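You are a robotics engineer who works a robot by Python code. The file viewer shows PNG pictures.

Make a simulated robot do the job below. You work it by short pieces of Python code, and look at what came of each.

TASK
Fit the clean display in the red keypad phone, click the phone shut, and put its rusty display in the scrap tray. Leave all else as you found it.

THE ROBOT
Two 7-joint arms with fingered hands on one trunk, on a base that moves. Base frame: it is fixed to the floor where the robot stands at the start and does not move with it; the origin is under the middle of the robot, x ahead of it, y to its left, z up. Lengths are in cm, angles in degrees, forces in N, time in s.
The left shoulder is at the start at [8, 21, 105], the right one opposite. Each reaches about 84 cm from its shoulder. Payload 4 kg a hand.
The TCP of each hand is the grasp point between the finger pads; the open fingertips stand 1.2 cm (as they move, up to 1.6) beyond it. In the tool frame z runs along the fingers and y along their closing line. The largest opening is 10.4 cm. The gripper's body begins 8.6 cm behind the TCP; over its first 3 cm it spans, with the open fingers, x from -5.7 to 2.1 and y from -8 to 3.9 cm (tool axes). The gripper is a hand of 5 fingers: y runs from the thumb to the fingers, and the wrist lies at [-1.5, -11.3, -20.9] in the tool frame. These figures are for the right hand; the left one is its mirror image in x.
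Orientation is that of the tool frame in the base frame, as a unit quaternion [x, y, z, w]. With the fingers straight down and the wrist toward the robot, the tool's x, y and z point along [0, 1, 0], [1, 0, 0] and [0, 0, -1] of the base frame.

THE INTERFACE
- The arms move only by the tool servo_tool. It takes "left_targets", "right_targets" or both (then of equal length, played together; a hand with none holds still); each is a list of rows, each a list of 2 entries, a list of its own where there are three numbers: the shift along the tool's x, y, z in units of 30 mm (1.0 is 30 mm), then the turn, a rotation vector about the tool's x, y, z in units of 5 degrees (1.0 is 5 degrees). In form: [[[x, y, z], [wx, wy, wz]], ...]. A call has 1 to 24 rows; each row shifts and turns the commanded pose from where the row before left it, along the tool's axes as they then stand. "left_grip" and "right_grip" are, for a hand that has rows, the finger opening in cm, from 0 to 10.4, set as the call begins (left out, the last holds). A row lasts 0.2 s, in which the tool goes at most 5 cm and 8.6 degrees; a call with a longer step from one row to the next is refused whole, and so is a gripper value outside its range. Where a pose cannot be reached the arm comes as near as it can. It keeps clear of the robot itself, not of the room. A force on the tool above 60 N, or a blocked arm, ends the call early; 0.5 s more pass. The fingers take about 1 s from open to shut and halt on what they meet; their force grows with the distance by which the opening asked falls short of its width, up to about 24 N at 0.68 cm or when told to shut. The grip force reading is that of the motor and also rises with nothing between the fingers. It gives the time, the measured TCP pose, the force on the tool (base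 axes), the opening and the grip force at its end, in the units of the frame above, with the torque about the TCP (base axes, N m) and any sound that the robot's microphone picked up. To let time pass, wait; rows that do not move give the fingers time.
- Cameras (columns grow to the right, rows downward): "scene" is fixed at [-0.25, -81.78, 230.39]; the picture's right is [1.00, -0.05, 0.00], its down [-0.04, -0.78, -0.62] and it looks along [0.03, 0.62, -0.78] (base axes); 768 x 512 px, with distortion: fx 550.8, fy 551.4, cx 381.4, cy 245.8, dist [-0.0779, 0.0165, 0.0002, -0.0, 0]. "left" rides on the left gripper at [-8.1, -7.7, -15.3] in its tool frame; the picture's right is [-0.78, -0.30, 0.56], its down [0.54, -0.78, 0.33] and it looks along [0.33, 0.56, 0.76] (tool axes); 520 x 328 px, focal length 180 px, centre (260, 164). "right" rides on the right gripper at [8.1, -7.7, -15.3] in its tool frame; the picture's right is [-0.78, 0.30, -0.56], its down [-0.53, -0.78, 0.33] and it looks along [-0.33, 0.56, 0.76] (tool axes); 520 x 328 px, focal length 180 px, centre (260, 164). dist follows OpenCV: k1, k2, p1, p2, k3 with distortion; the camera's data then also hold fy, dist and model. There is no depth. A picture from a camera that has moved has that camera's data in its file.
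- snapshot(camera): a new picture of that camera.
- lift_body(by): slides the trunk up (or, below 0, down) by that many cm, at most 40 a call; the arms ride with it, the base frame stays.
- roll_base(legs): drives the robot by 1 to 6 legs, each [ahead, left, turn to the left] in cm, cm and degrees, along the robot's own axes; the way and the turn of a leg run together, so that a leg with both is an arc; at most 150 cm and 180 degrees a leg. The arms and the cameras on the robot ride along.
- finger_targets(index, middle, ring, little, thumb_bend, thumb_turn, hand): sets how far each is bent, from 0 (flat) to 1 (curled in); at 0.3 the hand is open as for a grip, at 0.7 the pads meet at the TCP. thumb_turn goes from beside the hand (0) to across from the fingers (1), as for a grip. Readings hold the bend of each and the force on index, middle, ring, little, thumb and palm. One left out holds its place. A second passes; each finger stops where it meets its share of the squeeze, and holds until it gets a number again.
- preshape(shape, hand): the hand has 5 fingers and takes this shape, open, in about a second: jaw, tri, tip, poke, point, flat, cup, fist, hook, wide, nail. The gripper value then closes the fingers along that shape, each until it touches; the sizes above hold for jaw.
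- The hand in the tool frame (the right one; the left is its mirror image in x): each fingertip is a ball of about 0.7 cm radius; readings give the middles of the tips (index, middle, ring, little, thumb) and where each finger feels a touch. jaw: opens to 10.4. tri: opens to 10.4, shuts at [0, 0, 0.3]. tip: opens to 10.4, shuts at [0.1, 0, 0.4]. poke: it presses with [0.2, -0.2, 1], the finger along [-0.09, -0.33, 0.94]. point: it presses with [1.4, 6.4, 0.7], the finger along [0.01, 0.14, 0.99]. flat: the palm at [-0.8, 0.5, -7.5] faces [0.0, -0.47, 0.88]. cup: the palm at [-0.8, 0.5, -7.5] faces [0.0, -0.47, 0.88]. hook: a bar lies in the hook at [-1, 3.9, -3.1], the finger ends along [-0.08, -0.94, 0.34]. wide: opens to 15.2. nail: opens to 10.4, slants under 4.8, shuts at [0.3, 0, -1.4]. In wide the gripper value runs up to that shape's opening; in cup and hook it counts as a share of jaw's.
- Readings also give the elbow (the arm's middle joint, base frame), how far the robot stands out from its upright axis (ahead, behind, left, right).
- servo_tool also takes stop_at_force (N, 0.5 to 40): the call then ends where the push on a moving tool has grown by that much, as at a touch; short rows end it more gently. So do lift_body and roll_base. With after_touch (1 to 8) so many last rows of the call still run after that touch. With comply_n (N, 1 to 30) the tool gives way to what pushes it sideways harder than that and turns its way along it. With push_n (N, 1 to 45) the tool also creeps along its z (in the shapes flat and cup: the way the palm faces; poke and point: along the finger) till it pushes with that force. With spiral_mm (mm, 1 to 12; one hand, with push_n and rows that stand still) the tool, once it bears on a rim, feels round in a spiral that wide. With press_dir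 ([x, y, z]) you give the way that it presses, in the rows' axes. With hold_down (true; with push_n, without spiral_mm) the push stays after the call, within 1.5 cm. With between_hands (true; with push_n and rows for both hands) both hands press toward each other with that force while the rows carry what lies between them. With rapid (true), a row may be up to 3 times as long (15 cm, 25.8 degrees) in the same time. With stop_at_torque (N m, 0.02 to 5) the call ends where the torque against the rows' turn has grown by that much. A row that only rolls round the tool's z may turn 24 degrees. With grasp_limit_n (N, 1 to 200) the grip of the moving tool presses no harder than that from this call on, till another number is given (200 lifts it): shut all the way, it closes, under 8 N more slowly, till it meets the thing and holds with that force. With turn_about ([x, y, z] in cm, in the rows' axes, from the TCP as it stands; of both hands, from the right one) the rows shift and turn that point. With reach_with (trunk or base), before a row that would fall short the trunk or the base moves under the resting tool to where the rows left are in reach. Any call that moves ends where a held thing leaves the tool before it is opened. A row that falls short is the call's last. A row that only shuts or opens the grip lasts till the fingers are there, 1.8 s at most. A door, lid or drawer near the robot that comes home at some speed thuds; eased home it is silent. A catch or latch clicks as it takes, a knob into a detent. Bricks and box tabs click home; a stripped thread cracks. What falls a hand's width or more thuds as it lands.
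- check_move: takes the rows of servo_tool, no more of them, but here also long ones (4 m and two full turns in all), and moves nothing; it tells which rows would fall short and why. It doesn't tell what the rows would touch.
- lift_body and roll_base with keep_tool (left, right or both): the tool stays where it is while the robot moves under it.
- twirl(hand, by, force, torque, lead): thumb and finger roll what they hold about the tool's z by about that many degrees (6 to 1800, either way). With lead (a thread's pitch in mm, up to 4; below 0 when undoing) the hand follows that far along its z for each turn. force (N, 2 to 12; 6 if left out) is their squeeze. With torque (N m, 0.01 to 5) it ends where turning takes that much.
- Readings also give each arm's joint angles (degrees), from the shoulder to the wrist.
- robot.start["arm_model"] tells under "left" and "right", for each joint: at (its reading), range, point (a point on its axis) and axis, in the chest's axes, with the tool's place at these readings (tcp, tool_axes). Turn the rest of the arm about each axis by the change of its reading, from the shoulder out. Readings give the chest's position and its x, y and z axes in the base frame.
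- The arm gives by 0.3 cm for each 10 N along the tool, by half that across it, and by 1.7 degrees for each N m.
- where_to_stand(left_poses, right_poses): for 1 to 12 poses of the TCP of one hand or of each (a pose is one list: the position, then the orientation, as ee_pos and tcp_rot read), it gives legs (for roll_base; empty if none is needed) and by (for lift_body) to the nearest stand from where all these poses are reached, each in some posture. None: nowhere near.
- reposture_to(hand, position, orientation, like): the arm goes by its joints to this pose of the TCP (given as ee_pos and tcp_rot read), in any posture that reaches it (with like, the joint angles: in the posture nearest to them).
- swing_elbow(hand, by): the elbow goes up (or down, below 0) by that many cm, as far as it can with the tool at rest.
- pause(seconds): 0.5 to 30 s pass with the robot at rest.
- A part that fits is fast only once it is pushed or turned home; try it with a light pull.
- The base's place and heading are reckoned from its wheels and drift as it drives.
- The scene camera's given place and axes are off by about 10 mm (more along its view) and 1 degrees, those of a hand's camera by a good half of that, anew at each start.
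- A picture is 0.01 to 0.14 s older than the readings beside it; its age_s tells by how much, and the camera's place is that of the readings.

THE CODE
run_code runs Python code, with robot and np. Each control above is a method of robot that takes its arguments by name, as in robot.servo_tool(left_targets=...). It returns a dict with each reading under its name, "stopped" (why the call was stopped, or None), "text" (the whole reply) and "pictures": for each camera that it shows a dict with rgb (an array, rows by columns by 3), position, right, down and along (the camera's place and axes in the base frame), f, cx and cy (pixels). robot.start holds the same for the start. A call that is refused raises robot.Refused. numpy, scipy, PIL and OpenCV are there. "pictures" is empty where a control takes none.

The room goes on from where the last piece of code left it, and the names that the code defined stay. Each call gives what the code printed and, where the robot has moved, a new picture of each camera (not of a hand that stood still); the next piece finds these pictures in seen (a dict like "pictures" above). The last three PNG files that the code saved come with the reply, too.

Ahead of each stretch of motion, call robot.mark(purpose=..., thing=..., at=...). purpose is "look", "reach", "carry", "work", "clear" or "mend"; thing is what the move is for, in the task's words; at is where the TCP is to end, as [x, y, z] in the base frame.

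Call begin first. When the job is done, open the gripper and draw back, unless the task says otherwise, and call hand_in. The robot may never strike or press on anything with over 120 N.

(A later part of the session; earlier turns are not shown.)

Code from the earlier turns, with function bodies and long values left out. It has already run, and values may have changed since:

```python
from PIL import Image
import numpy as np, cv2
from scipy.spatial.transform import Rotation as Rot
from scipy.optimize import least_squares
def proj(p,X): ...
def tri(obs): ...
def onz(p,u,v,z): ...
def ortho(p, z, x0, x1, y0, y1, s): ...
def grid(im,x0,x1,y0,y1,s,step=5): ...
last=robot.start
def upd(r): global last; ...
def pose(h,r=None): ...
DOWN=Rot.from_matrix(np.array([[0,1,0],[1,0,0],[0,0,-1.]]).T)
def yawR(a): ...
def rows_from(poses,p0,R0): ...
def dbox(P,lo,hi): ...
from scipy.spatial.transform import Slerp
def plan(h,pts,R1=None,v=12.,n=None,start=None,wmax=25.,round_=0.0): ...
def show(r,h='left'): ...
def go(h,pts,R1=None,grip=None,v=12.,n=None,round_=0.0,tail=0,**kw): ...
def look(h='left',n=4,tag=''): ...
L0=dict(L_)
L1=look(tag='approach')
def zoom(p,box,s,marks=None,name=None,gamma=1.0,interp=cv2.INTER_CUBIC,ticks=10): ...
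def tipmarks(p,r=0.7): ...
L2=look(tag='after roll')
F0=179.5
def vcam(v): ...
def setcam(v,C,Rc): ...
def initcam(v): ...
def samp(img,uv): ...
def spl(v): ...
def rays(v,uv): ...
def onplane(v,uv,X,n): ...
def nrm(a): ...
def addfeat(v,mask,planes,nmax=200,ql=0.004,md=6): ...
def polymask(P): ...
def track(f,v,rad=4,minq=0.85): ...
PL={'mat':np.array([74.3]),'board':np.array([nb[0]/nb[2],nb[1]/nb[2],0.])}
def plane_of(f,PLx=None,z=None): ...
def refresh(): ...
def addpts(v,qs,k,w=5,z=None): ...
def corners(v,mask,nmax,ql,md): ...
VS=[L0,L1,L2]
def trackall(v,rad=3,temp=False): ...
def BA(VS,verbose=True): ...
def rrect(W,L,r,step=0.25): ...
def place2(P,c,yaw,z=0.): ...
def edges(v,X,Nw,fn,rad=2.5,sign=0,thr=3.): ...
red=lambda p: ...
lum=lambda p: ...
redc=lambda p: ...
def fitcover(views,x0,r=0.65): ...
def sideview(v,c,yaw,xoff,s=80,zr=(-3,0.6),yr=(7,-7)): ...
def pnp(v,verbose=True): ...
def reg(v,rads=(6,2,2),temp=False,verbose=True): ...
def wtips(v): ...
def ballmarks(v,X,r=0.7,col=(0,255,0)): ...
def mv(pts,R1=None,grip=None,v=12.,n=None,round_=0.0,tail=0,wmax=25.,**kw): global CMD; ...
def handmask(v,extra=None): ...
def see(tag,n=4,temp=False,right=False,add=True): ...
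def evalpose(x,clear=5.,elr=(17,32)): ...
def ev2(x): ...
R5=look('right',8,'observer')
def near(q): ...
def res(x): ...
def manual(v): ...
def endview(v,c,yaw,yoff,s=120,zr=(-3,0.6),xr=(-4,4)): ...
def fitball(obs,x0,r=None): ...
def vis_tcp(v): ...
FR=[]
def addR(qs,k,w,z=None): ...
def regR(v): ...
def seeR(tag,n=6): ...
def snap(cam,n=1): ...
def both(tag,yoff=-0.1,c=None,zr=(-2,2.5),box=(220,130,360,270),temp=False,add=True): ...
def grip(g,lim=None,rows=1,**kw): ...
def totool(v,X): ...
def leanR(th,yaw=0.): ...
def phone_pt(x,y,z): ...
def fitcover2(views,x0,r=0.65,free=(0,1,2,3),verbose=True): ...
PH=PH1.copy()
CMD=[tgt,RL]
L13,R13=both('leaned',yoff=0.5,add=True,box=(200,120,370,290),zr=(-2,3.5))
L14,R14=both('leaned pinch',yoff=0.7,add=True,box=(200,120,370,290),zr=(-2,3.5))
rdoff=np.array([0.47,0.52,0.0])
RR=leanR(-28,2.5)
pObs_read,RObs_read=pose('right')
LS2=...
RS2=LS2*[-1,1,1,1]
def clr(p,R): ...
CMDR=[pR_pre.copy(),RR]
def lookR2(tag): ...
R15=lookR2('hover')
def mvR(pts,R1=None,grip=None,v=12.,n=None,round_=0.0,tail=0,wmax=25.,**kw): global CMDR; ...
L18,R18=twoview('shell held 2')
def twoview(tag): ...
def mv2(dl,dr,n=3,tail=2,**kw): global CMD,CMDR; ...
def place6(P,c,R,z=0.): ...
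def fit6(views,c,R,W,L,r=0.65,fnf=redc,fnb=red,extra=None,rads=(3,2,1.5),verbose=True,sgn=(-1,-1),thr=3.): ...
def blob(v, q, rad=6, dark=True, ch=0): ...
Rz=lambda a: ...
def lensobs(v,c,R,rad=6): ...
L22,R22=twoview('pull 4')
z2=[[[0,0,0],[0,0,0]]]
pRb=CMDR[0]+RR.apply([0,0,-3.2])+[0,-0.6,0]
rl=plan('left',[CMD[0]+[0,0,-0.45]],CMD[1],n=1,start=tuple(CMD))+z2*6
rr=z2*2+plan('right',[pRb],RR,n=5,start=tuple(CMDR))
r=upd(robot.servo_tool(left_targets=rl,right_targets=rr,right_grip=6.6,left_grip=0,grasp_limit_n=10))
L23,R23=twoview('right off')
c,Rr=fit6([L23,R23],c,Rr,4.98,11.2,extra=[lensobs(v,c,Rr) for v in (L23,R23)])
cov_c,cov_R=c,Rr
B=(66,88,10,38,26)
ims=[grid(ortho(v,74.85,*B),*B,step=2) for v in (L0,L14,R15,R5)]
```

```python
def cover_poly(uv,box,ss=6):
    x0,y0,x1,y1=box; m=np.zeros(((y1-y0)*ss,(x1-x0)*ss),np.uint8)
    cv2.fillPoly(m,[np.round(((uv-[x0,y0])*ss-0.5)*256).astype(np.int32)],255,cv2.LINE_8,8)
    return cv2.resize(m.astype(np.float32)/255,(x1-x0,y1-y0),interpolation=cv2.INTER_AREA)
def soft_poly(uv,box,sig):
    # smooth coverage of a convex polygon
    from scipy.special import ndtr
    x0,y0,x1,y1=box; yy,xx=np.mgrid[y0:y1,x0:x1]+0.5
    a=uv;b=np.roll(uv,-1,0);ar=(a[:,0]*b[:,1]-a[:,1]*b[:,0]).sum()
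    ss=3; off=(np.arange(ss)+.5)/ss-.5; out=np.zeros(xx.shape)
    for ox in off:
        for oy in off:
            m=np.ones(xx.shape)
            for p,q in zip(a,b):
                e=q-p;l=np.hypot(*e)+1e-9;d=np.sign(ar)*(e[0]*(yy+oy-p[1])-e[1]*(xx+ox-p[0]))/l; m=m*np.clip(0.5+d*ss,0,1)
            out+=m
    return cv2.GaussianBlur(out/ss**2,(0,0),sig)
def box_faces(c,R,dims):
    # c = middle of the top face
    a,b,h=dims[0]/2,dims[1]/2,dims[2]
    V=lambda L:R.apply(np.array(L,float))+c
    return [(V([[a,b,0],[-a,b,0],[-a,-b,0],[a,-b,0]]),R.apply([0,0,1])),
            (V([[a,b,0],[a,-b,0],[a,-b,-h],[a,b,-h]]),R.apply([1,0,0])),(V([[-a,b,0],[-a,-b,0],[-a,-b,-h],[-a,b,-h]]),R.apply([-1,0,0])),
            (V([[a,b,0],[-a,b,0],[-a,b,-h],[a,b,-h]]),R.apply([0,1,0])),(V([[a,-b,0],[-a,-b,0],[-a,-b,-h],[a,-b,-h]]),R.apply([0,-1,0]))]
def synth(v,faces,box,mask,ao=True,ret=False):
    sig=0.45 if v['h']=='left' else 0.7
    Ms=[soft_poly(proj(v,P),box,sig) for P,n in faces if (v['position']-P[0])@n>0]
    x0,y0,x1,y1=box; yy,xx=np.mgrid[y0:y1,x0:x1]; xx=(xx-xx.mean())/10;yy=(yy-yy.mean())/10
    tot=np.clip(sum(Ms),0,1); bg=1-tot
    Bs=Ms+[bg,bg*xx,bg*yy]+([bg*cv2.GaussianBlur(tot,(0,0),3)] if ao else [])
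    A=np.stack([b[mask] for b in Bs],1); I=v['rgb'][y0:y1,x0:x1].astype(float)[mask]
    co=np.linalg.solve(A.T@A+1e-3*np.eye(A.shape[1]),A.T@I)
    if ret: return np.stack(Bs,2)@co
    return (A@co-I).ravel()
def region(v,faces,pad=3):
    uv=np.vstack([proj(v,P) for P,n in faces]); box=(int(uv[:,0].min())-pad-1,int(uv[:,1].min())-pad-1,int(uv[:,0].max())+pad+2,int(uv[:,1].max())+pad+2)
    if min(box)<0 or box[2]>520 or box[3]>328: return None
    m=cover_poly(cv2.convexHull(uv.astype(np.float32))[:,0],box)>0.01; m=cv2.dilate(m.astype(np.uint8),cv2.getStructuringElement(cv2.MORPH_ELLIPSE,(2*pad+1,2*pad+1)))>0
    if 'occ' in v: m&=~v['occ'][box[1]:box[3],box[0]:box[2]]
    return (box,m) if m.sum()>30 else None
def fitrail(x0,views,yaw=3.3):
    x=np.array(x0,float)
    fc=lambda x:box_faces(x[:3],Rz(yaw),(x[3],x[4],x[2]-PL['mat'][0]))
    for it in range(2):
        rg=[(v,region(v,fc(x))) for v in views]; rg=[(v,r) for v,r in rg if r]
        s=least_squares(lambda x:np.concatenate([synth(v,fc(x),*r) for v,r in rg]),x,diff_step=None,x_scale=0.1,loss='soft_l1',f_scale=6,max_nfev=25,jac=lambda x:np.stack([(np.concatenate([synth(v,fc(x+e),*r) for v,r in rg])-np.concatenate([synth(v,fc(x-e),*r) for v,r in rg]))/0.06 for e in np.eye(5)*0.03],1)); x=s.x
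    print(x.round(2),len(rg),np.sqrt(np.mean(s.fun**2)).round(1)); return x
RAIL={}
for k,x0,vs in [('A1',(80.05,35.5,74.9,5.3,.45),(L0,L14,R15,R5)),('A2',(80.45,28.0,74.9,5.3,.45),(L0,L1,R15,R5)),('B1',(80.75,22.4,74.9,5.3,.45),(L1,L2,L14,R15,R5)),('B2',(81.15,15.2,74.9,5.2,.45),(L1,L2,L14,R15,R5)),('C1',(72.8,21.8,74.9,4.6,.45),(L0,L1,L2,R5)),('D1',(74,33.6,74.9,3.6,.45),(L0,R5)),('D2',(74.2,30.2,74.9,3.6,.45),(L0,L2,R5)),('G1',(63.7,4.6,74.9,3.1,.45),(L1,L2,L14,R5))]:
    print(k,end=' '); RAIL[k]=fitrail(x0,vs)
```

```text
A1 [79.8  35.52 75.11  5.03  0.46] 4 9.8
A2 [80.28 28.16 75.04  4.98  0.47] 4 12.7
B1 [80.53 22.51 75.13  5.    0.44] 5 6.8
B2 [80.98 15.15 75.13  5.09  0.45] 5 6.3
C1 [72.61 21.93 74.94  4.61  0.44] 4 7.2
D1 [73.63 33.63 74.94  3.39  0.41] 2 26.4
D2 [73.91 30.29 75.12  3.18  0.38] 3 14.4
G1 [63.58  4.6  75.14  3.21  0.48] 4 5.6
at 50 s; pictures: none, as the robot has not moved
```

```python
def hand_for(c,R,hold):
    # hold = (part centre in the tool frame, part rotation in the tool frame)
    Rt=R*hold[1].inv(); return np.array(c)-Rt.apply(hold[0]),Rt
def hold_of(v,c,R):
    p,Rt=vis_tcp(v); return Rt.inv().apply(c-p),Rt.inv()*R
covR=Rot.from_euler('ZXY',[3.0,4.9,0.0],degrees=True)
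H_cov=hold_of(L23,cov_c,covR)
cB=np.array([80.75,18.83,75.1+0.55])
pB,RB=hand_for(cB,Rz(3.3),H_cov); print(pB,(RB*DOWN.inv()).as_rotvec(degrees=True))
pts=[CMD[0]+[0,0.6,1.5],(64,23,81.5),(73,23,81.5),pB+[0,0,3.5],pB+[0,0,1.2]]
rows=plan('left',pts,RB,v=9,start=tuple(CMD),round_=3)
print(robot.check_move(left_targets=rows)['text'][:300]); print(robot.check_move(left_targets=plan('left',[pB],RB,n=2,start=tuple(CMD)))['text'][:100])
```

```text
[80.76298705 19.76821634 75.60076157] [-37.85154645  -0.30781824   1.98045558]
every row is in reach
left fingertips at the last pose, as now bent (base frame): [[84.2, 20.2, 76.5], [80.9, 24.6, 80.9], [80.7, 26.3, 80.4], [80.5, 27.6, 80.2], [78.3, 20.0, 76.7]]
every row is in reach
left fingertips at the last pose, as now bent (base frame): [[84.2, 20.2, 75.3
at 50 s; pictures: scene
```

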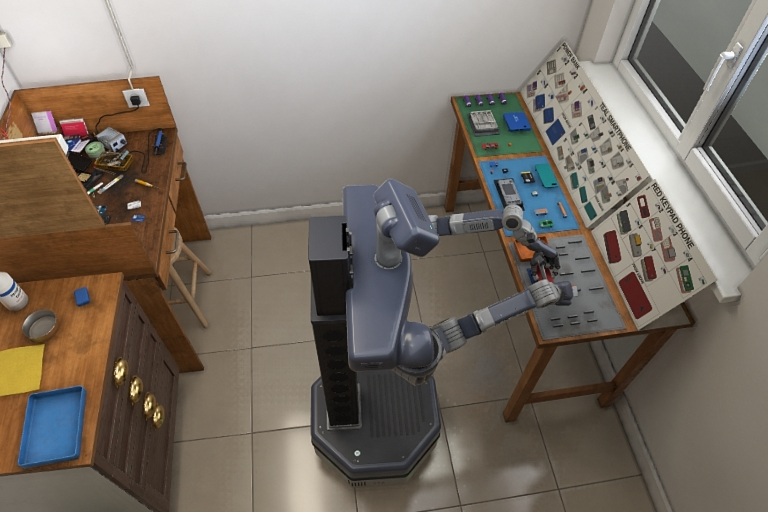

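```python
if 'every row is in reach' in robot.check_move(left_targets=rows)['text']:
    robot.mark(purpose='carry',thing='back cover, to its rest on the mat',at=list(map(float,pB.round(2))))
    mv(pts,RB,v=9,round_=3); print(last['left_joint angles'])
    L24=see('cover over B',add=False); R24=lookR2('open phone'); setcam(R24,R23['C'],R23['Rc']); R24['occ']=R23['occ']; reg(R24,(2,2))
    zoom(R24,(140,125,300,250),8,None,'a.png',0.6); zoom(L24,(200,120,370,280),7,None,'b.png',0.7)
```

```text
t 53.3 stop None | pos [81.38 20.11 76.81] rot [-37.53  -0.25   2.06] F [0.0, 0.1, 1.1] T [-0.03, 0.02, 0.03] gap 4.35 gf 9.9 ff [9.5, 0.1, 0.1, 0.0, 9.6, 0.0]
   > left joints allow a turn about the tool's z of: [0.0, -40.0]
   cmd [80.76 19.77 76.8 ] read-cmd [0.62 0.34 0.01] tips [-0.04, 2.77, 0.39] [-0.16, -3.06, 0.27]
[17.6, 72.2, -39.0, 15.4, 80.2, -52.6, -10.0]
cover over B n 29 med 0.57 C [73.65 22.37 93.57] sd [0.015 0.02  0.016]
   vis tcp [80.85 19.47 76.76] vis-cmd [ 0.08 -0.3  -0.04] rot [-37.64   0.08   2.05]
open phone n 27 med 0.32 C [55.72 11.82 95.79] sd [0.016 0.021 0.031]
at 53 s; pictures: scene, left, a.png, b.png
```

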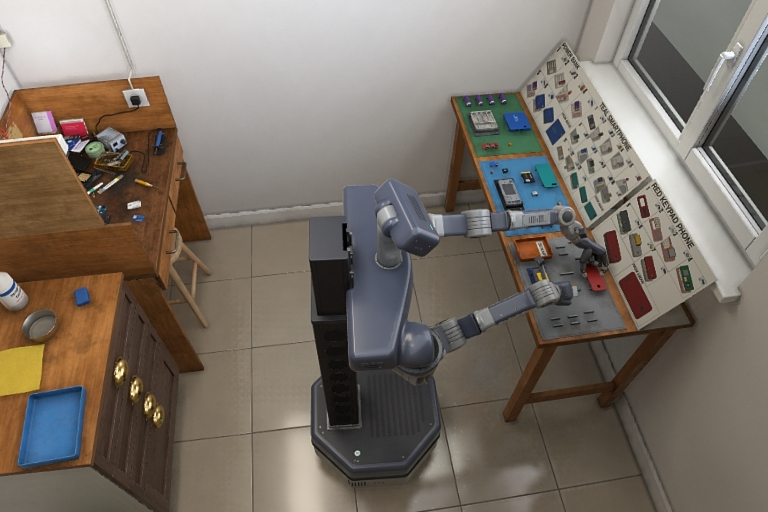

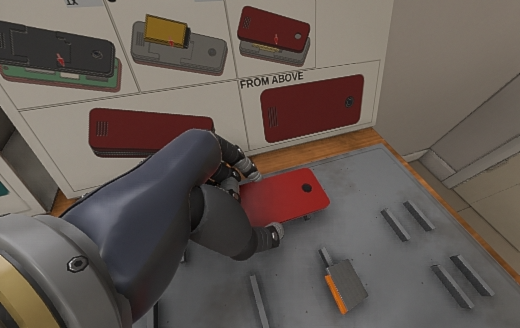

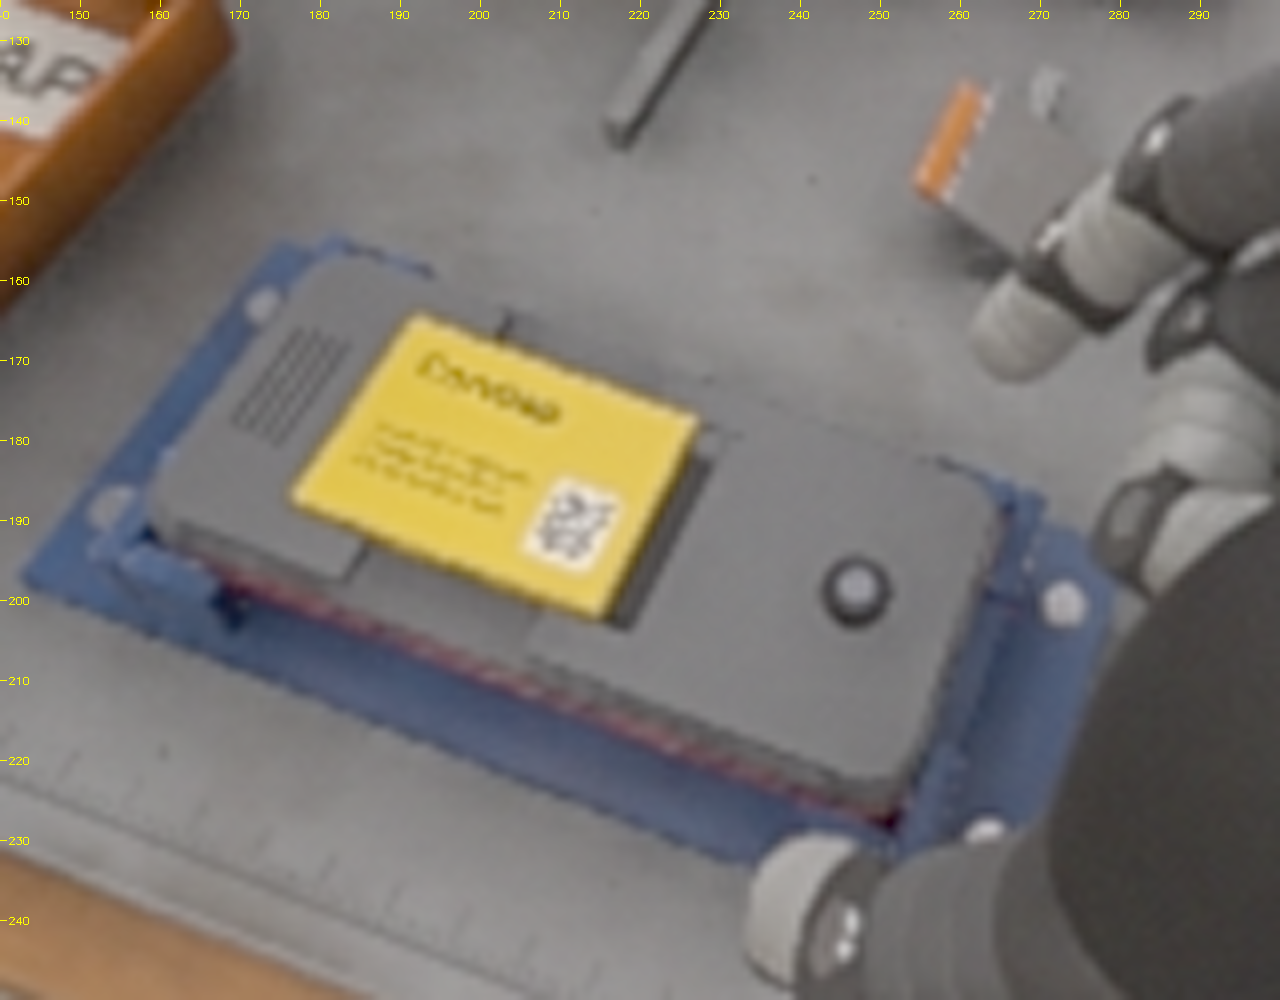

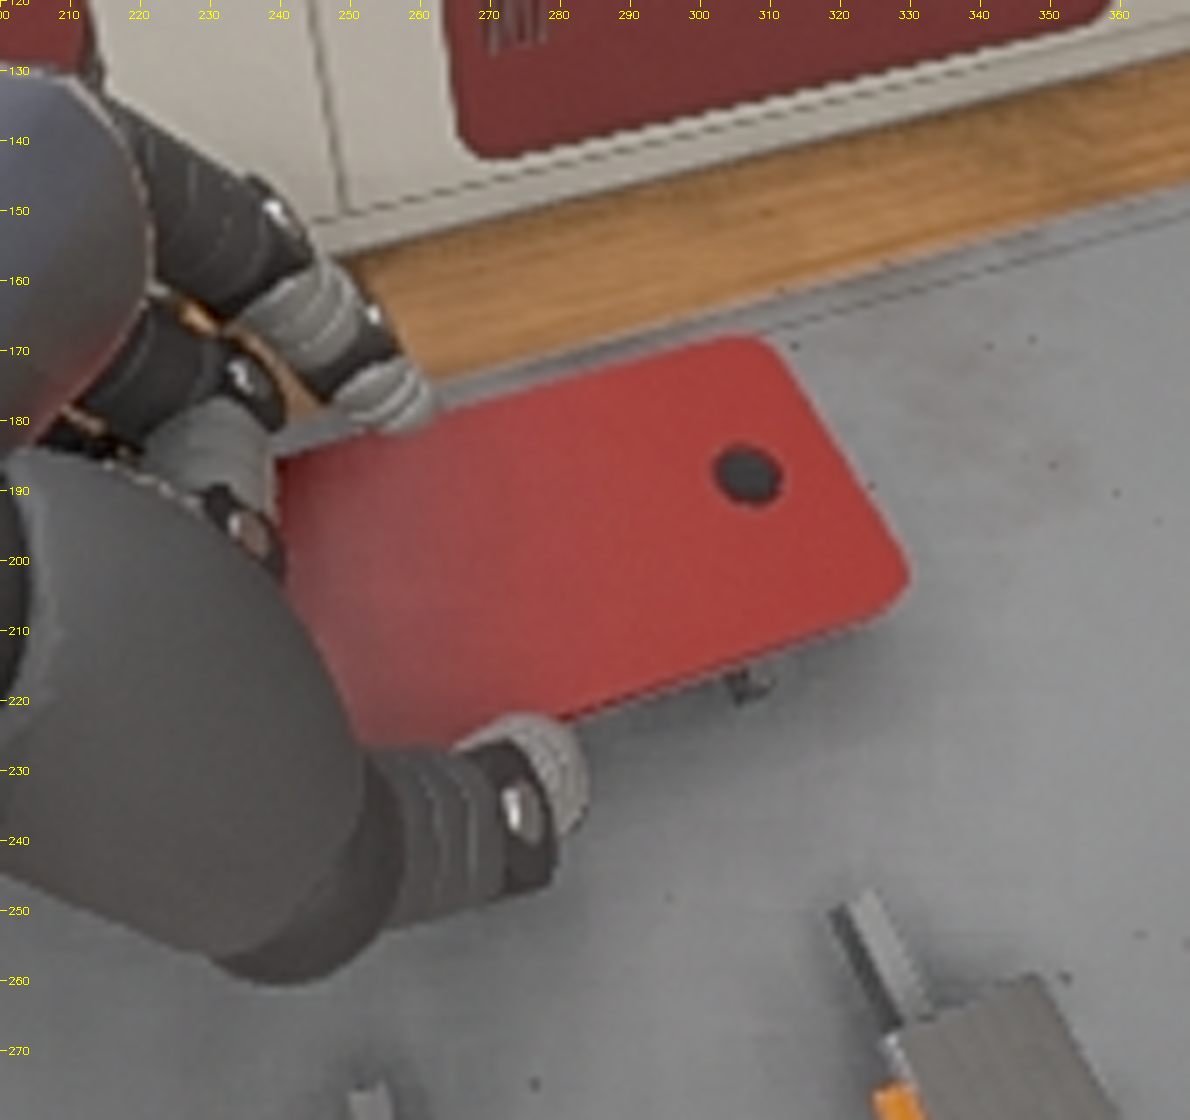

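```python
OCC_LEAN=polymask([(0,180),(185,125),(245,140),(266,180),(238,190),(255,222),(286,218),(286,245),(140,328),(0,328)])>0
L24['occ']=OCC_LEAN|(polymask([(240,180),(310,163),(335,205),(280,228)])>0); reg(L24,(3,2)); L24['sig']=1.5
VS.append(L24); L13['occ']=L13['occ']|(polymask([(345,60),(420,0),(520,0),(520,100),(345,100)])>0)
oldX=near(np.array((384.3,198.4)))['X'].copy(); 
L24['occ']=OCC_LEAN
p,Rt=vis_tcp(L24); c=p+Rt.apply(H_cov[0]);Rr=Rt*H_cov[1]; print(p.round(2),c.round(2),Rr.as_euler('ZXY',degrees=True).round(2))
c,Rr=fit6([L24],c,Rr,4.98,11.2,extra=[lensobs(L24,c,Rr)])
M=[('l',proj(L24,P),True,(0,255,0)) for k in RAIL for P,n in box_faces(RAIL[k][:3],Rz(3.3),(RAIL[k][3],RAIL[k][4],.8))[:1]]
zoom(L24,(230,150,350,290),8,M+[('l',proj(L24,place6(rrect(4.98,11.2,.65)[0],c,Rr)),True,(255,255,0))],'a.png',0.7)
zoom(L24,(0,0,400,140),3.4,None,'b.png',0.7);
```

```text
cover over B n 29 med 0.57 C [73.65 22.37 93.56] sd [0.015 0.02  0.016]
[80.85 19.47 76.76] [80.83 18.53 76.81] [3.24 0.23 0.37]
   fit [80.78 18.5  76.85] [3.99 2.3  0.11] med 0.09 38
at 53 s; pictures: a.png, b.png
```

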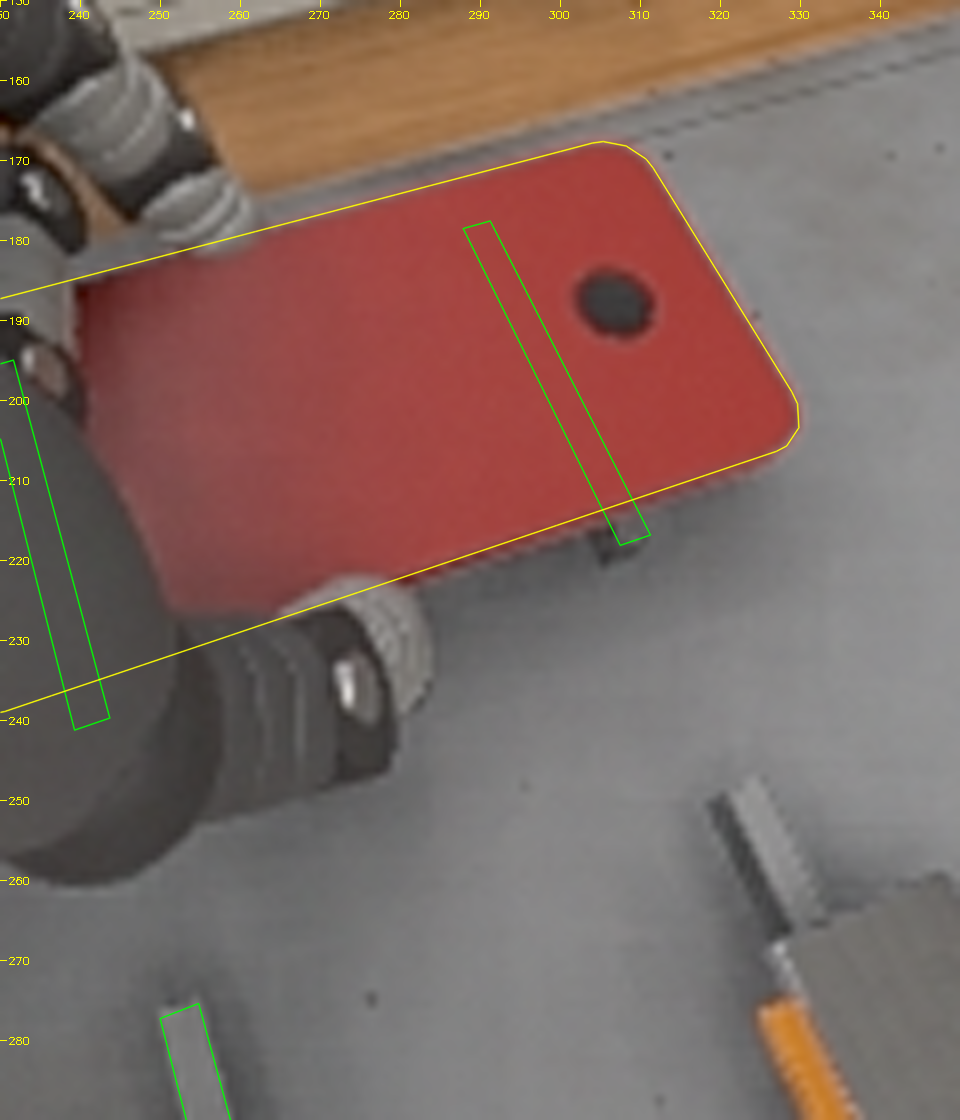

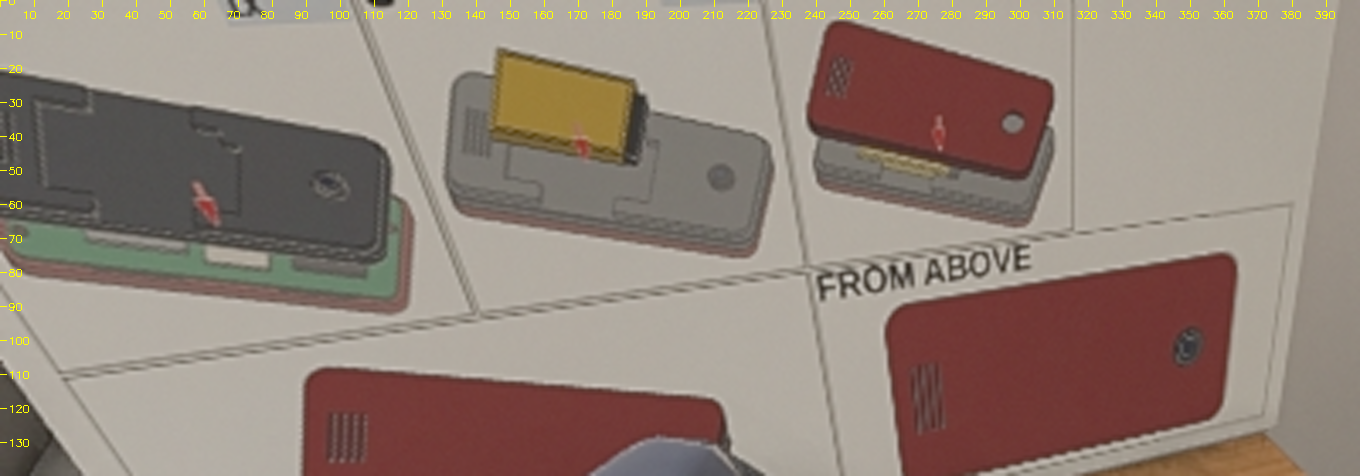

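```python
robot.mark(purpose='carry',thing='back cover, to its rest on the mat',at=list(map(float,(CMD[0]+[0,0.1,-1.22]).round(2))))
mv([CMD[0]+[-0.02,0.1,-1.22]],n=5,tail=2); print(last['left_mean force'])
L25=see('cover down',add=False); 
p,Rt=vis_tcp(L25); L25['occ']=OCC_LEAN; c2,R2_=fit6([L25],c+[0,0.1,-1.2],Rz(3.6),4.98,11.2,extra=[lensobs(L25,c+[0,0.1,-1.2],Rz(3.6))])
zoom(L25,(230,150,350,290),8,None,'a.png',0.7);
```

```text
t 54.8 stop None | pos [81.31 20.5  75.63] rot [-37.53  -0.41   2.23] F [0.6, 0.4, 2.0] T [-0.03, -0.04, 0.08] gap 4.36 gf 10.4 ff [10.2, 0.1, 0.0, 0.0, 9.6, 0.0]
   > left joints allow a turn about the tool's z of: [0.0, -40.0]
   cmd [80.74 19.87 75.58] read-cmd [0.57 0.63 0.05] tips [-0.04, 2.77, 0.39] [-0.16, -3.06, 0.27]
[0.67, -0.21, 1.01]
cover down n 27 med 0.52 C [73.68 22.55 92.46] sd [0.014 0.021 0.012]
   vis tcp [80.89 19.69 75.66] vis-cmd [ 0.14 -0.18  0.08] rot [-3.756e+01  3.000e-02  2.190e+00]
   fit [80.77 18.85 75.89] [3.47 0.21 0.47] med 0.08 41
at 55 s; pictures: scene, left, a.png
```

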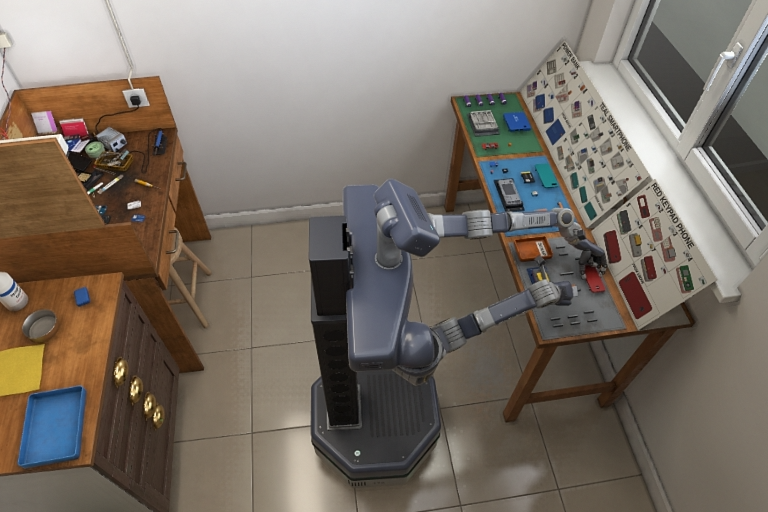

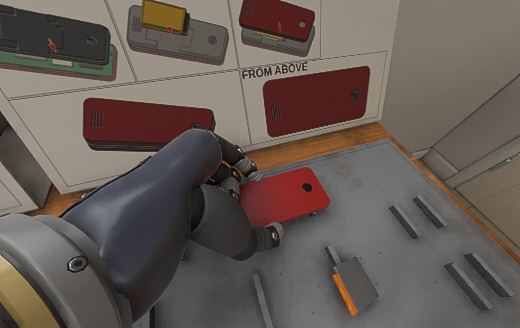

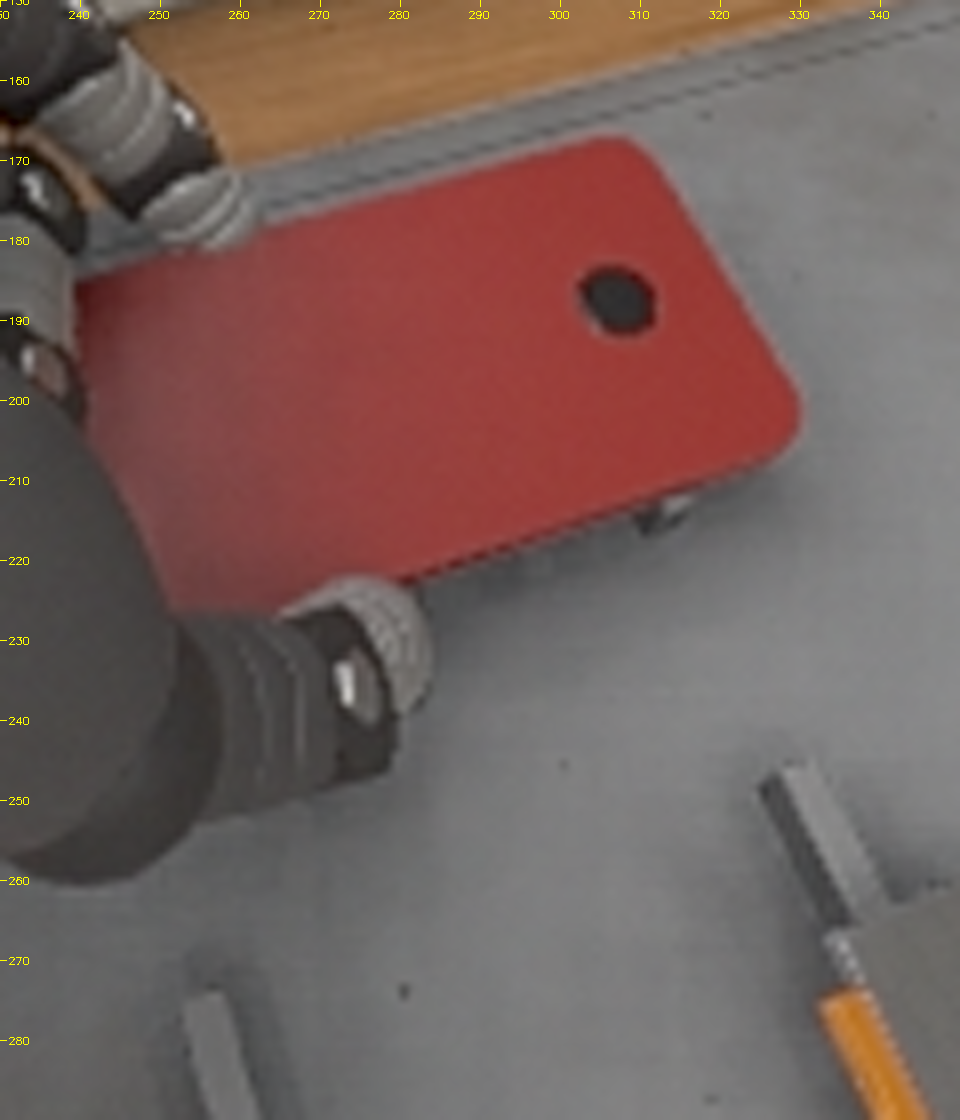

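```python
yel=lambda p:0.5*(p[:,0]+p[:,1])-p[:,2]
R24['occ']=(polymask([(232,260),(232,228),(280,216),(280,180),(262,175),(262,150),(320,120),(520,200),(520,328),(350,328)]))>0
cs=np.array([onz(R24,u,v,77.2) for u,v in [(192,164),(227.5,177),(215.5,202.3),(176.3,187)]]); print(Rz(3).inv().apply(cs-PH[:3]).round(2))
cs=np.array([onz(R24,u,v,76.88) for u,v in [(183,197.3),(206,207),(219,203.5),(229,182),(247,199)]]); print(Rz(3).inv().apply(cs-PH[:3]).round(2))
pFar=pObs_read-rdoff+[0,-8.5,1.0]
z2=[[[0,0,0],[0,0,0]]]
hov=phone_pt(0,1.9,4.2); RW=yawR(3.3)
rl=z2+plan('left',[CMD[0]+[0,0,3.2],(72,21,82.5),hov],RW,n=21,start=tuple(CMD),round_=3)
# keep the lean until the hand has risen
rl=z2+plan('left',[CMD[0]+[0,0,2.0]],CMD[1],n=3,start=tuple(CMD))
def timed(pts,R0,R1,n,round_,rot_from=0.0):
    Pn=np.array(pts,float);Q=[Pn[0]]
    for i in range(1,len(Pn)-1):
        a,b,c_=Pn[i-1],Pn[i],Pn[i+1];la,lc=np.linalg.norm(a-b),np.linalg.norm(c_-b)
        s=b+(a-b)/la*min(round_,la*0.5); e=b+(c_-b)/lc*min(round_,lc*0.5)
        for t in np.linspace(0,1,9): Q.append((1-t)**2*s+2*t*(1-t)*b+t*t*e)
    Q.append(Pn[-1]);Pn=np.array(Q);s=np.r_[0,np.cumsum(np.linalg.norm(np.diff(Pn,axis=0),axis=1)+1e-9)]
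    t=np.arange(1,n+1)/n;u=t*t*(3-2*t);sl=Slerp([0,1],Rot.concatenate([R0,R1]))
    a,b=rot_from if isinstance(rot_from,tuple) else (rot_from,1.0)
    return [(np.array([np.interp(x*s[-1],s,Pn[:,k]) for k in range(3)]),sl(float(np.clip((x-a)/(b-a),0,1)))) for x in u]
PLs=[tuple(CMD)]+timed([CMD[0],CMD[0]+[0,0,3.5],(72,21,82.5),hov],CMD[1],RW,19,2.5,0.08)
PRs=timed([CMDR[0],CMDR[0]+[0.5,-2.5,3],(69,0,84),pFar],RR,RObs_read,20,4,0.05)
def clr2(a,b):
    A=a[0]+a[1].apply(LS2[:,:3]);B_=b[0]+b[1].apply(RS2[:,:3]); return (np.linalg.norm(A[:,None]-B_[None],axis=2)-LS2[:,3:]-RS2[None,:,3]).min().round(1)
print([clr2(a,b) for a,b in zip(PLs,PRs)], clr2((np.array([63.6,3.3,74]),RW),(pFar,RObs_read)))
rl=rows_from(PLs,*CMD);rr=rows_from(PRs,*CMDR)
print(robot.check_move(left_targets=rl,right_targets=rr)['text'][:300])
```

```text
[[ 1.66  3.59 -0.23]
 [ 1.7  -0.93 -0.23]
 [-1.56 -1.05 -0.23]
 [-1.56  3.56 -0.23]]
[[-2.23  2.42 -0.55]
 [-2.29 -0.3  -0.55]
 [-1.45 -1.38 -0.55]
 [ 1.32 -1.28 -0.55]
 [ 0.16 -3.98 -0.55]]
[np.float64(11.4), np.float64(11.6), np.float64(12.0), np.float64(12.4), np.float64(12.7), np.float64(12.8), np.float64(12.9), np.float64(13.3), np.float64(14.2), np.float64(15.5), np.float64(17.1), np.float64(18.7), np.float64(19.6), np.float64(20.5), np.float64(21.4), np.float64(22.1), np.float64(22.8), np.float64(23.4), np.float64(23.9), np.float64(24.0)] 6.1
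every row is in reach
left fingertips at the last pose, as now bent (base frame): [[66.0, 20.4, 81.2], [62.9, 21.1, 87.5], [62.7, 22.7, 88.1], [62.4, 23.9, 88.7], [60.2, 20.0, 81.3]]
right fingertips at the last pose, as now bent (base frame): [[77.5, -4.7, 83.3], [74.0, -10.4, 84.7], [74.7, -11.9,
at 55 s; pictures: scene
```

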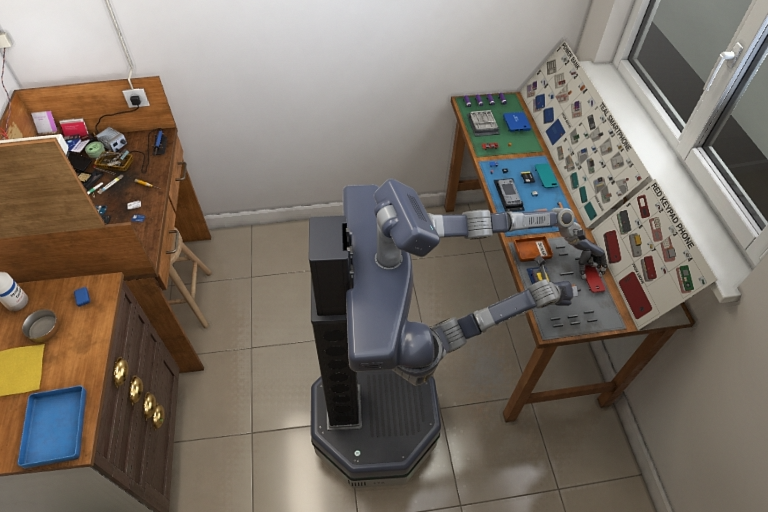

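```python
hov=phone_pt(0,1.1,3.4)
PLs=[tuple(CMD)]*2+timed([CMD[0],CMD[0]+[0,0,3.5],(72,20.5,82.2),hov],CMD[1],RW,18,2.5,0.08)
rl=rows_from(PLs,*CMD)
robot.mark(purpose='reach',thing='battery of the red keypad phone',at=list(map(float,hov.round(2))))
r=upd(robot.servo_tool(left_targets=rl,right_targets=rr,left_grip=5.9,right_grip=3.0)); CMD=[hov.copy(),RW]; CMDR=[pFar.copy(),RObs_read]; show(r); show(r,'right')
L26=see('over battery')
RF=look('right',1,'far'); setcam(RF,R5['C']+[0,-8.5,1.0],R5['Rc']); RF['occ']=R5['occ']
def regR(v,prior=None,rads=(4,2),verbose=True):
    if prior is not None: setcam(v,prior['C'],prior['Rc'])
    for rad in rads:
        O=[]
        for f in FR:
            o=track(f,v,rad,0.9)
            if o: O.append((f['X'],)+o)
        X=np.array([o[0] for o in O]);uv=np.array([o[1] for o in O]);W=np.array([o[2] for o in O]);R0=v['Rc'];C0=v['C'].copy()
        def res(x):
            Y=(R0*Rot.from_rotvec(x[3:])).inv().apply(X-C0-x[:3]); return np.einsum('nij,nj->ni',W,Y[:,:2]/Y[:,2:]*F0+[260,164]-uv).ravel()
        s=least_squares(res,np.zeros(6),loss='cauchy',f_scale=2.); setcam(v,C0+s.x[:3],R0*Rot.from_rotvec(s.x[3:]))
    if verbose: print('   side cam',len(O),v['C'].round(2),np.median(np.abs(s.fun)).round(2))
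regR(RF)
zoom(L26,(220,130,370,270),8,None,'a.png',0.65); zoom(RF,(0,0,220,150),6,None,'b.png',0.6);
```

```text
t 59.3 stop None | pos [63.26 19.41 80.78] rot [ 0.08 -0.08  3.16] F [-0.3, 0.3, -0.4] T [0.0, -0.03, 0.0] gap 5.99 gf 0.0 ff [0.1, 0.0, 0.0, 0.0, 0.1, 0.0]
   > left joints allow a turn about the tool's z of: [140.0, -130.0]
   > right joints allow a turn about the tool's z of: [190.0, -50.0]
t 59.3 stop None | pos [75.64 -7.5  81.19] rot [ 11.33 -39.65  52.69] F [0.2, -0.4, -0.2] T [-0.02, -0.01, 0.01] gap 3.16 gf 0.1 ff [0.0, 0.1, 0.1, 0.0, 0.1, 0.0]
   > left joints allow a turn about the tool's z of: [140.0, -130.0]
   > right joints allow a turn about the tool's z of: [190.0, -50.0]
over battery n 88 med 0.33 C [55.87 10.78 95.91] sd [0.004 0.004 0.007]
   vis tcp [62.76 18.9  80.78] vis-cmd [ 0.03  0.01 -0.05] rot [ 0.01 -0.1   3.23]
   side cam 50 [ 58.65 -14.57  86.99] 0.74
at 59 s; pictures: scene, right, left, a.png, b.png
```

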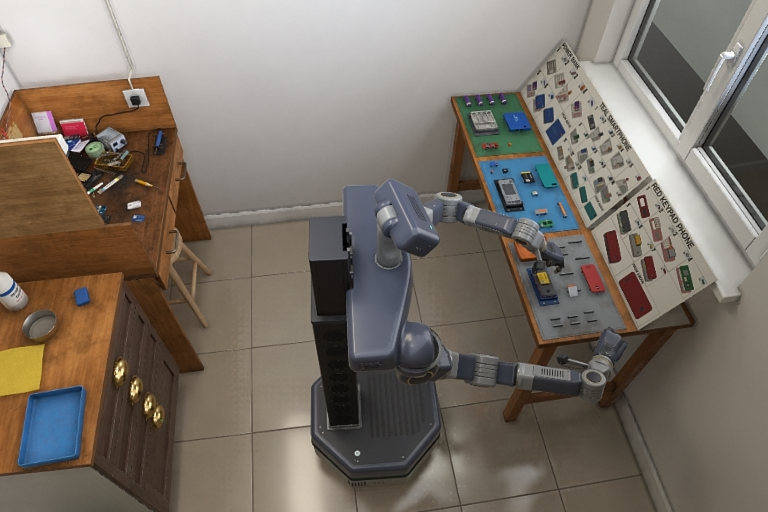

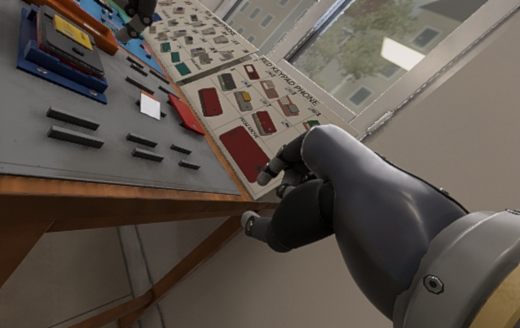

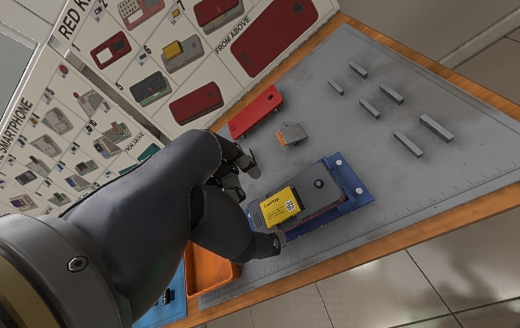

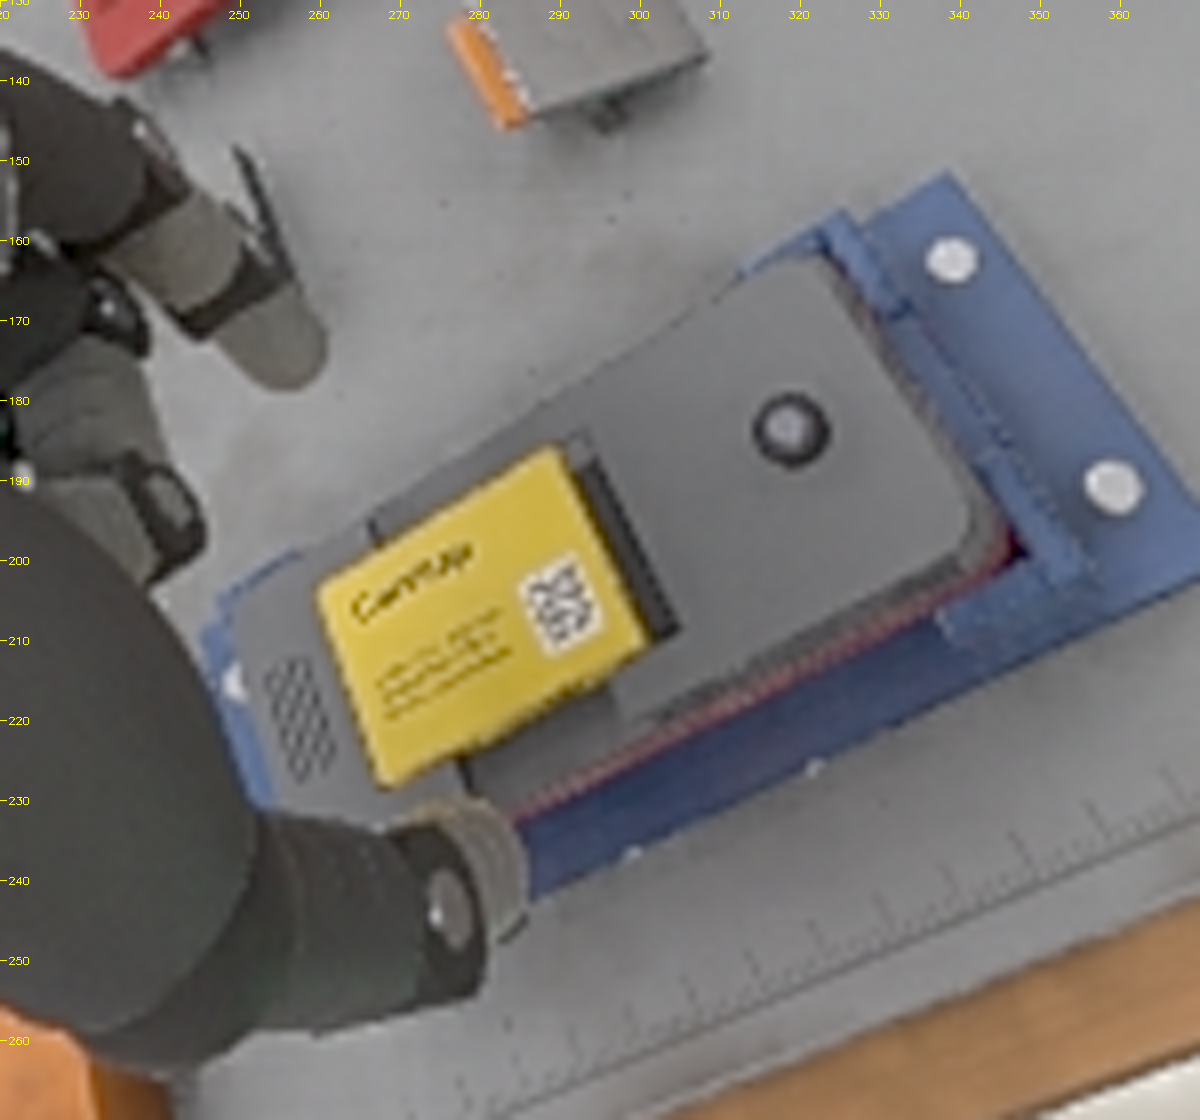

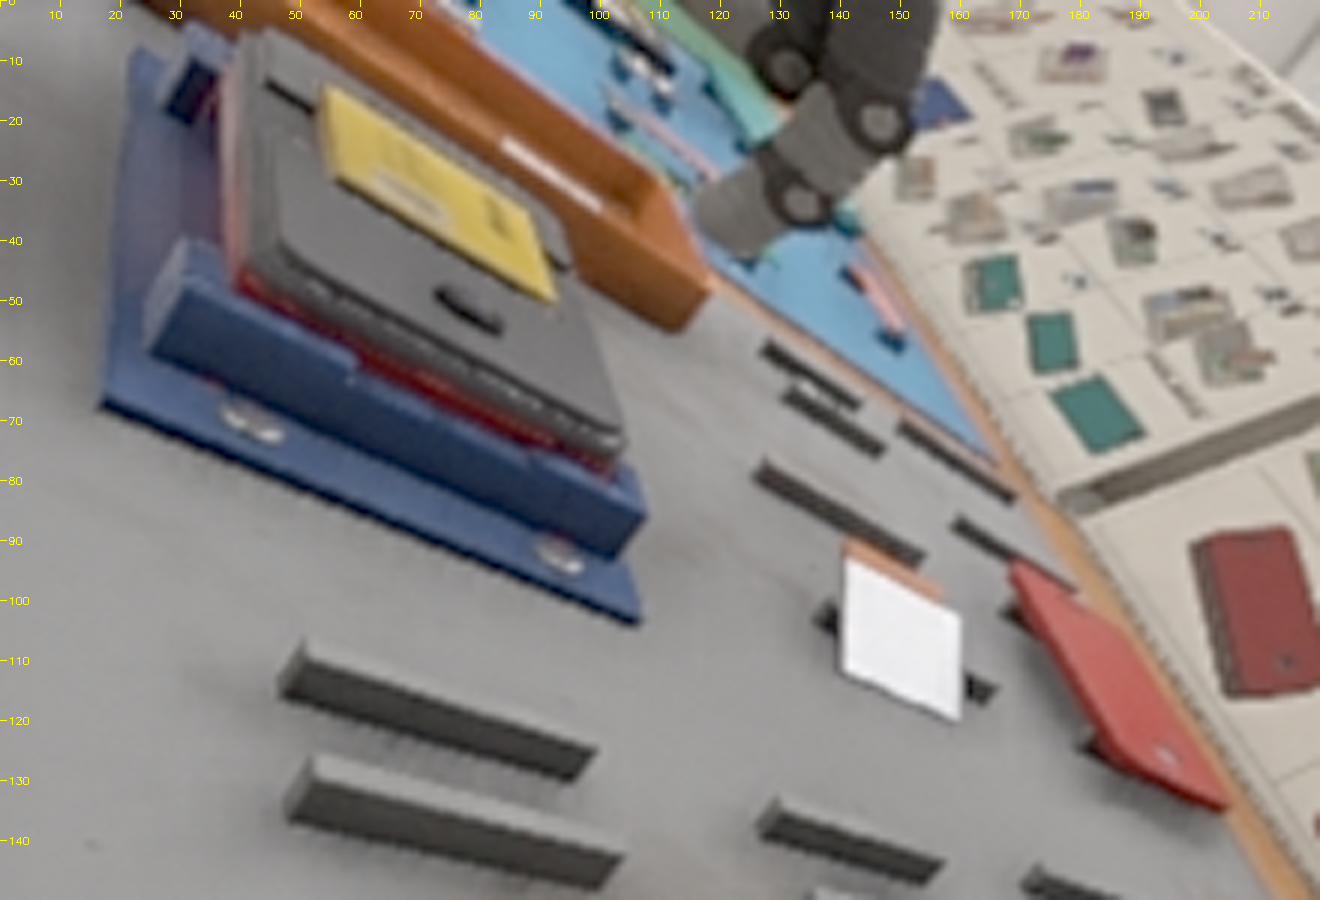

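```python
L26['occ']=polymask([(0,180),(185,125),(245,140),(263,175),(246,195),(254,230),(286,228),(288,262),(140,328),(0,328)])>0
def toph(X,yaw=3.0): return Rz(yaw).inv().apply(np.array(X)-PH[:3]).round(2)
for n_,o in [('bat far+y',[(R24,192,164),(L26,259.3,203.5)]),('bat far-y',[(R24,227.5,177),(L26,289.3,185.2),(RF,92.5,50)]),('bat near-y',[(R24,215.5,202.3),(L26,301.3,210.8),(RF,56,29)]),('bat near+y',[(R24,176.3,187),(L26,268,228.8),(RF,54,14.3)]),('boss',[(R24,247,198),(L26,318.7,183.4),(RF,78.5,50.5)]),('notch+y near top',[(R24,183,197.3),(L26,278.6,228.5),(RF,44.5,13.5)]),('cap near',[(R24,219,203.5),(L26,304.8,208.7)])]:
    X,e=tri(o); print(n_,toph(X),e)
bc,bR=fit6([L26,R24,RF],phone_pt(0.03,1.28,-0.18),Rz(3),3.27,4.6,0.08,fnf=yel,fnb=yel); print(toph(bc))
def fitsize(views,c,R,W,L,r,fn,free='WLz',rads=(2,1.5),sgn=-1,thr=3.):
    x=np.r_[c,np.radians(R.as_euler('ZXY',degrees=True)[0]),W,L]
    for rad in rads:
        P,N=rrect(x[4],x[5],r);Rq=Rot.from_euler('z',x[3])
        E=[(v,)+edges(v,place6(P,x[:3],Rq),place6(N,np.zeros(3),Rq),fn,rad,sgn,thr) for v in views]
        def res(x):
            X=place6(rrect(x[4],x[5],r)[0],x[:3],Rot.from_euler('z',x[3])); return np.concatenate([((proj(v,X)-e)*n).sum(1)[ok] for v,e,n,ok in E])
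        s=least_squares(res,x,loss='cauchy',f_scale=0.25);x=s.x
    print('   size fit',x[:3].round(2),'yaw',np.degrees(x[3]).round(2),x[4:].round(2),'med',np.median(np.abs(s.fun)).round(2)); return x
xb=fitsize([L26,R24,RF],bc,bR,3.27,4.6,0.08,yel); print(toph(xb[:3]))
RF['occ']=polymask([(240,215),(258,160),(320,120),(520,200),(520,328),(350,328),(325,250),(245,250)])>0
cc,cR_=fit6([L26,RF],(80.77,18.8,75.6),Rz(3.5)*Rot.from_euler('y',4,degrees=True),4.98,11.2,rads=(4,3,2,1.5))
ol=lambda v:[('l',proj(v,place6(rrect(4.98,11.2,.65)[0],cc,cR_)),True)]
Image.fromarray(np.hstack([zoom(L26,(220,75,295,150),8,ol(L26),None,0.7),zoom(RF,(150,75,225,150),8,ol(RF),None,0.7)])).save('a.png')
Image.fromarray(np.vstack([endview(RF,PH[:3],3.0,-5.6,140,(-2,1.2)),endview(RF,PH[:3],3.0,2.4,140,(-2,1.2))])).save('b.png')
B=(59,67,10.5,25,80)
Image.fromarray(np.vstack([grid(ortho(v,77.17,*B),*B,step=1)[::1] for v in (L26,R24)])).save('c.png')
```

```text
bat far+y [1.47 3.41 0.15] [0.0, 0.0]
bat far-y [ 1.62 -0.97 -0.13] [0.03, 0.03, 0.05]
bat near-y [-1.57 -1.01 -0.25] [0.03, 0.04, 0.02]
bat near+y [-1.59  3.57 -0.25] [0.03, 0.05, 0.02]
boss [ 0.04 -4.01 -0.07] [0.04, 0.03, 0.03]
notch+y near top [-2.22  2.36 -0.43] [0.05, 0.11, 0.07]
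cap near [-1.67 -1.54  0.13] [0.01, 0.01]
   fit [62.71 19.09 77.24] [ 3.26 -0.55  1.6 ] med 0.2 206
[-0.01  1.3  -0.18]
   size fit [62.69 19.06 77.28] yaw 3.56 [3.21 4.49] med 0.12
[-0.03  1.27 -0.15]
   fit [80.8  18.77 75.75] [ 3.52  0.43 -0.52] med 0.07 108
at 59 s; pictures: a.png, b.png, c.png
```

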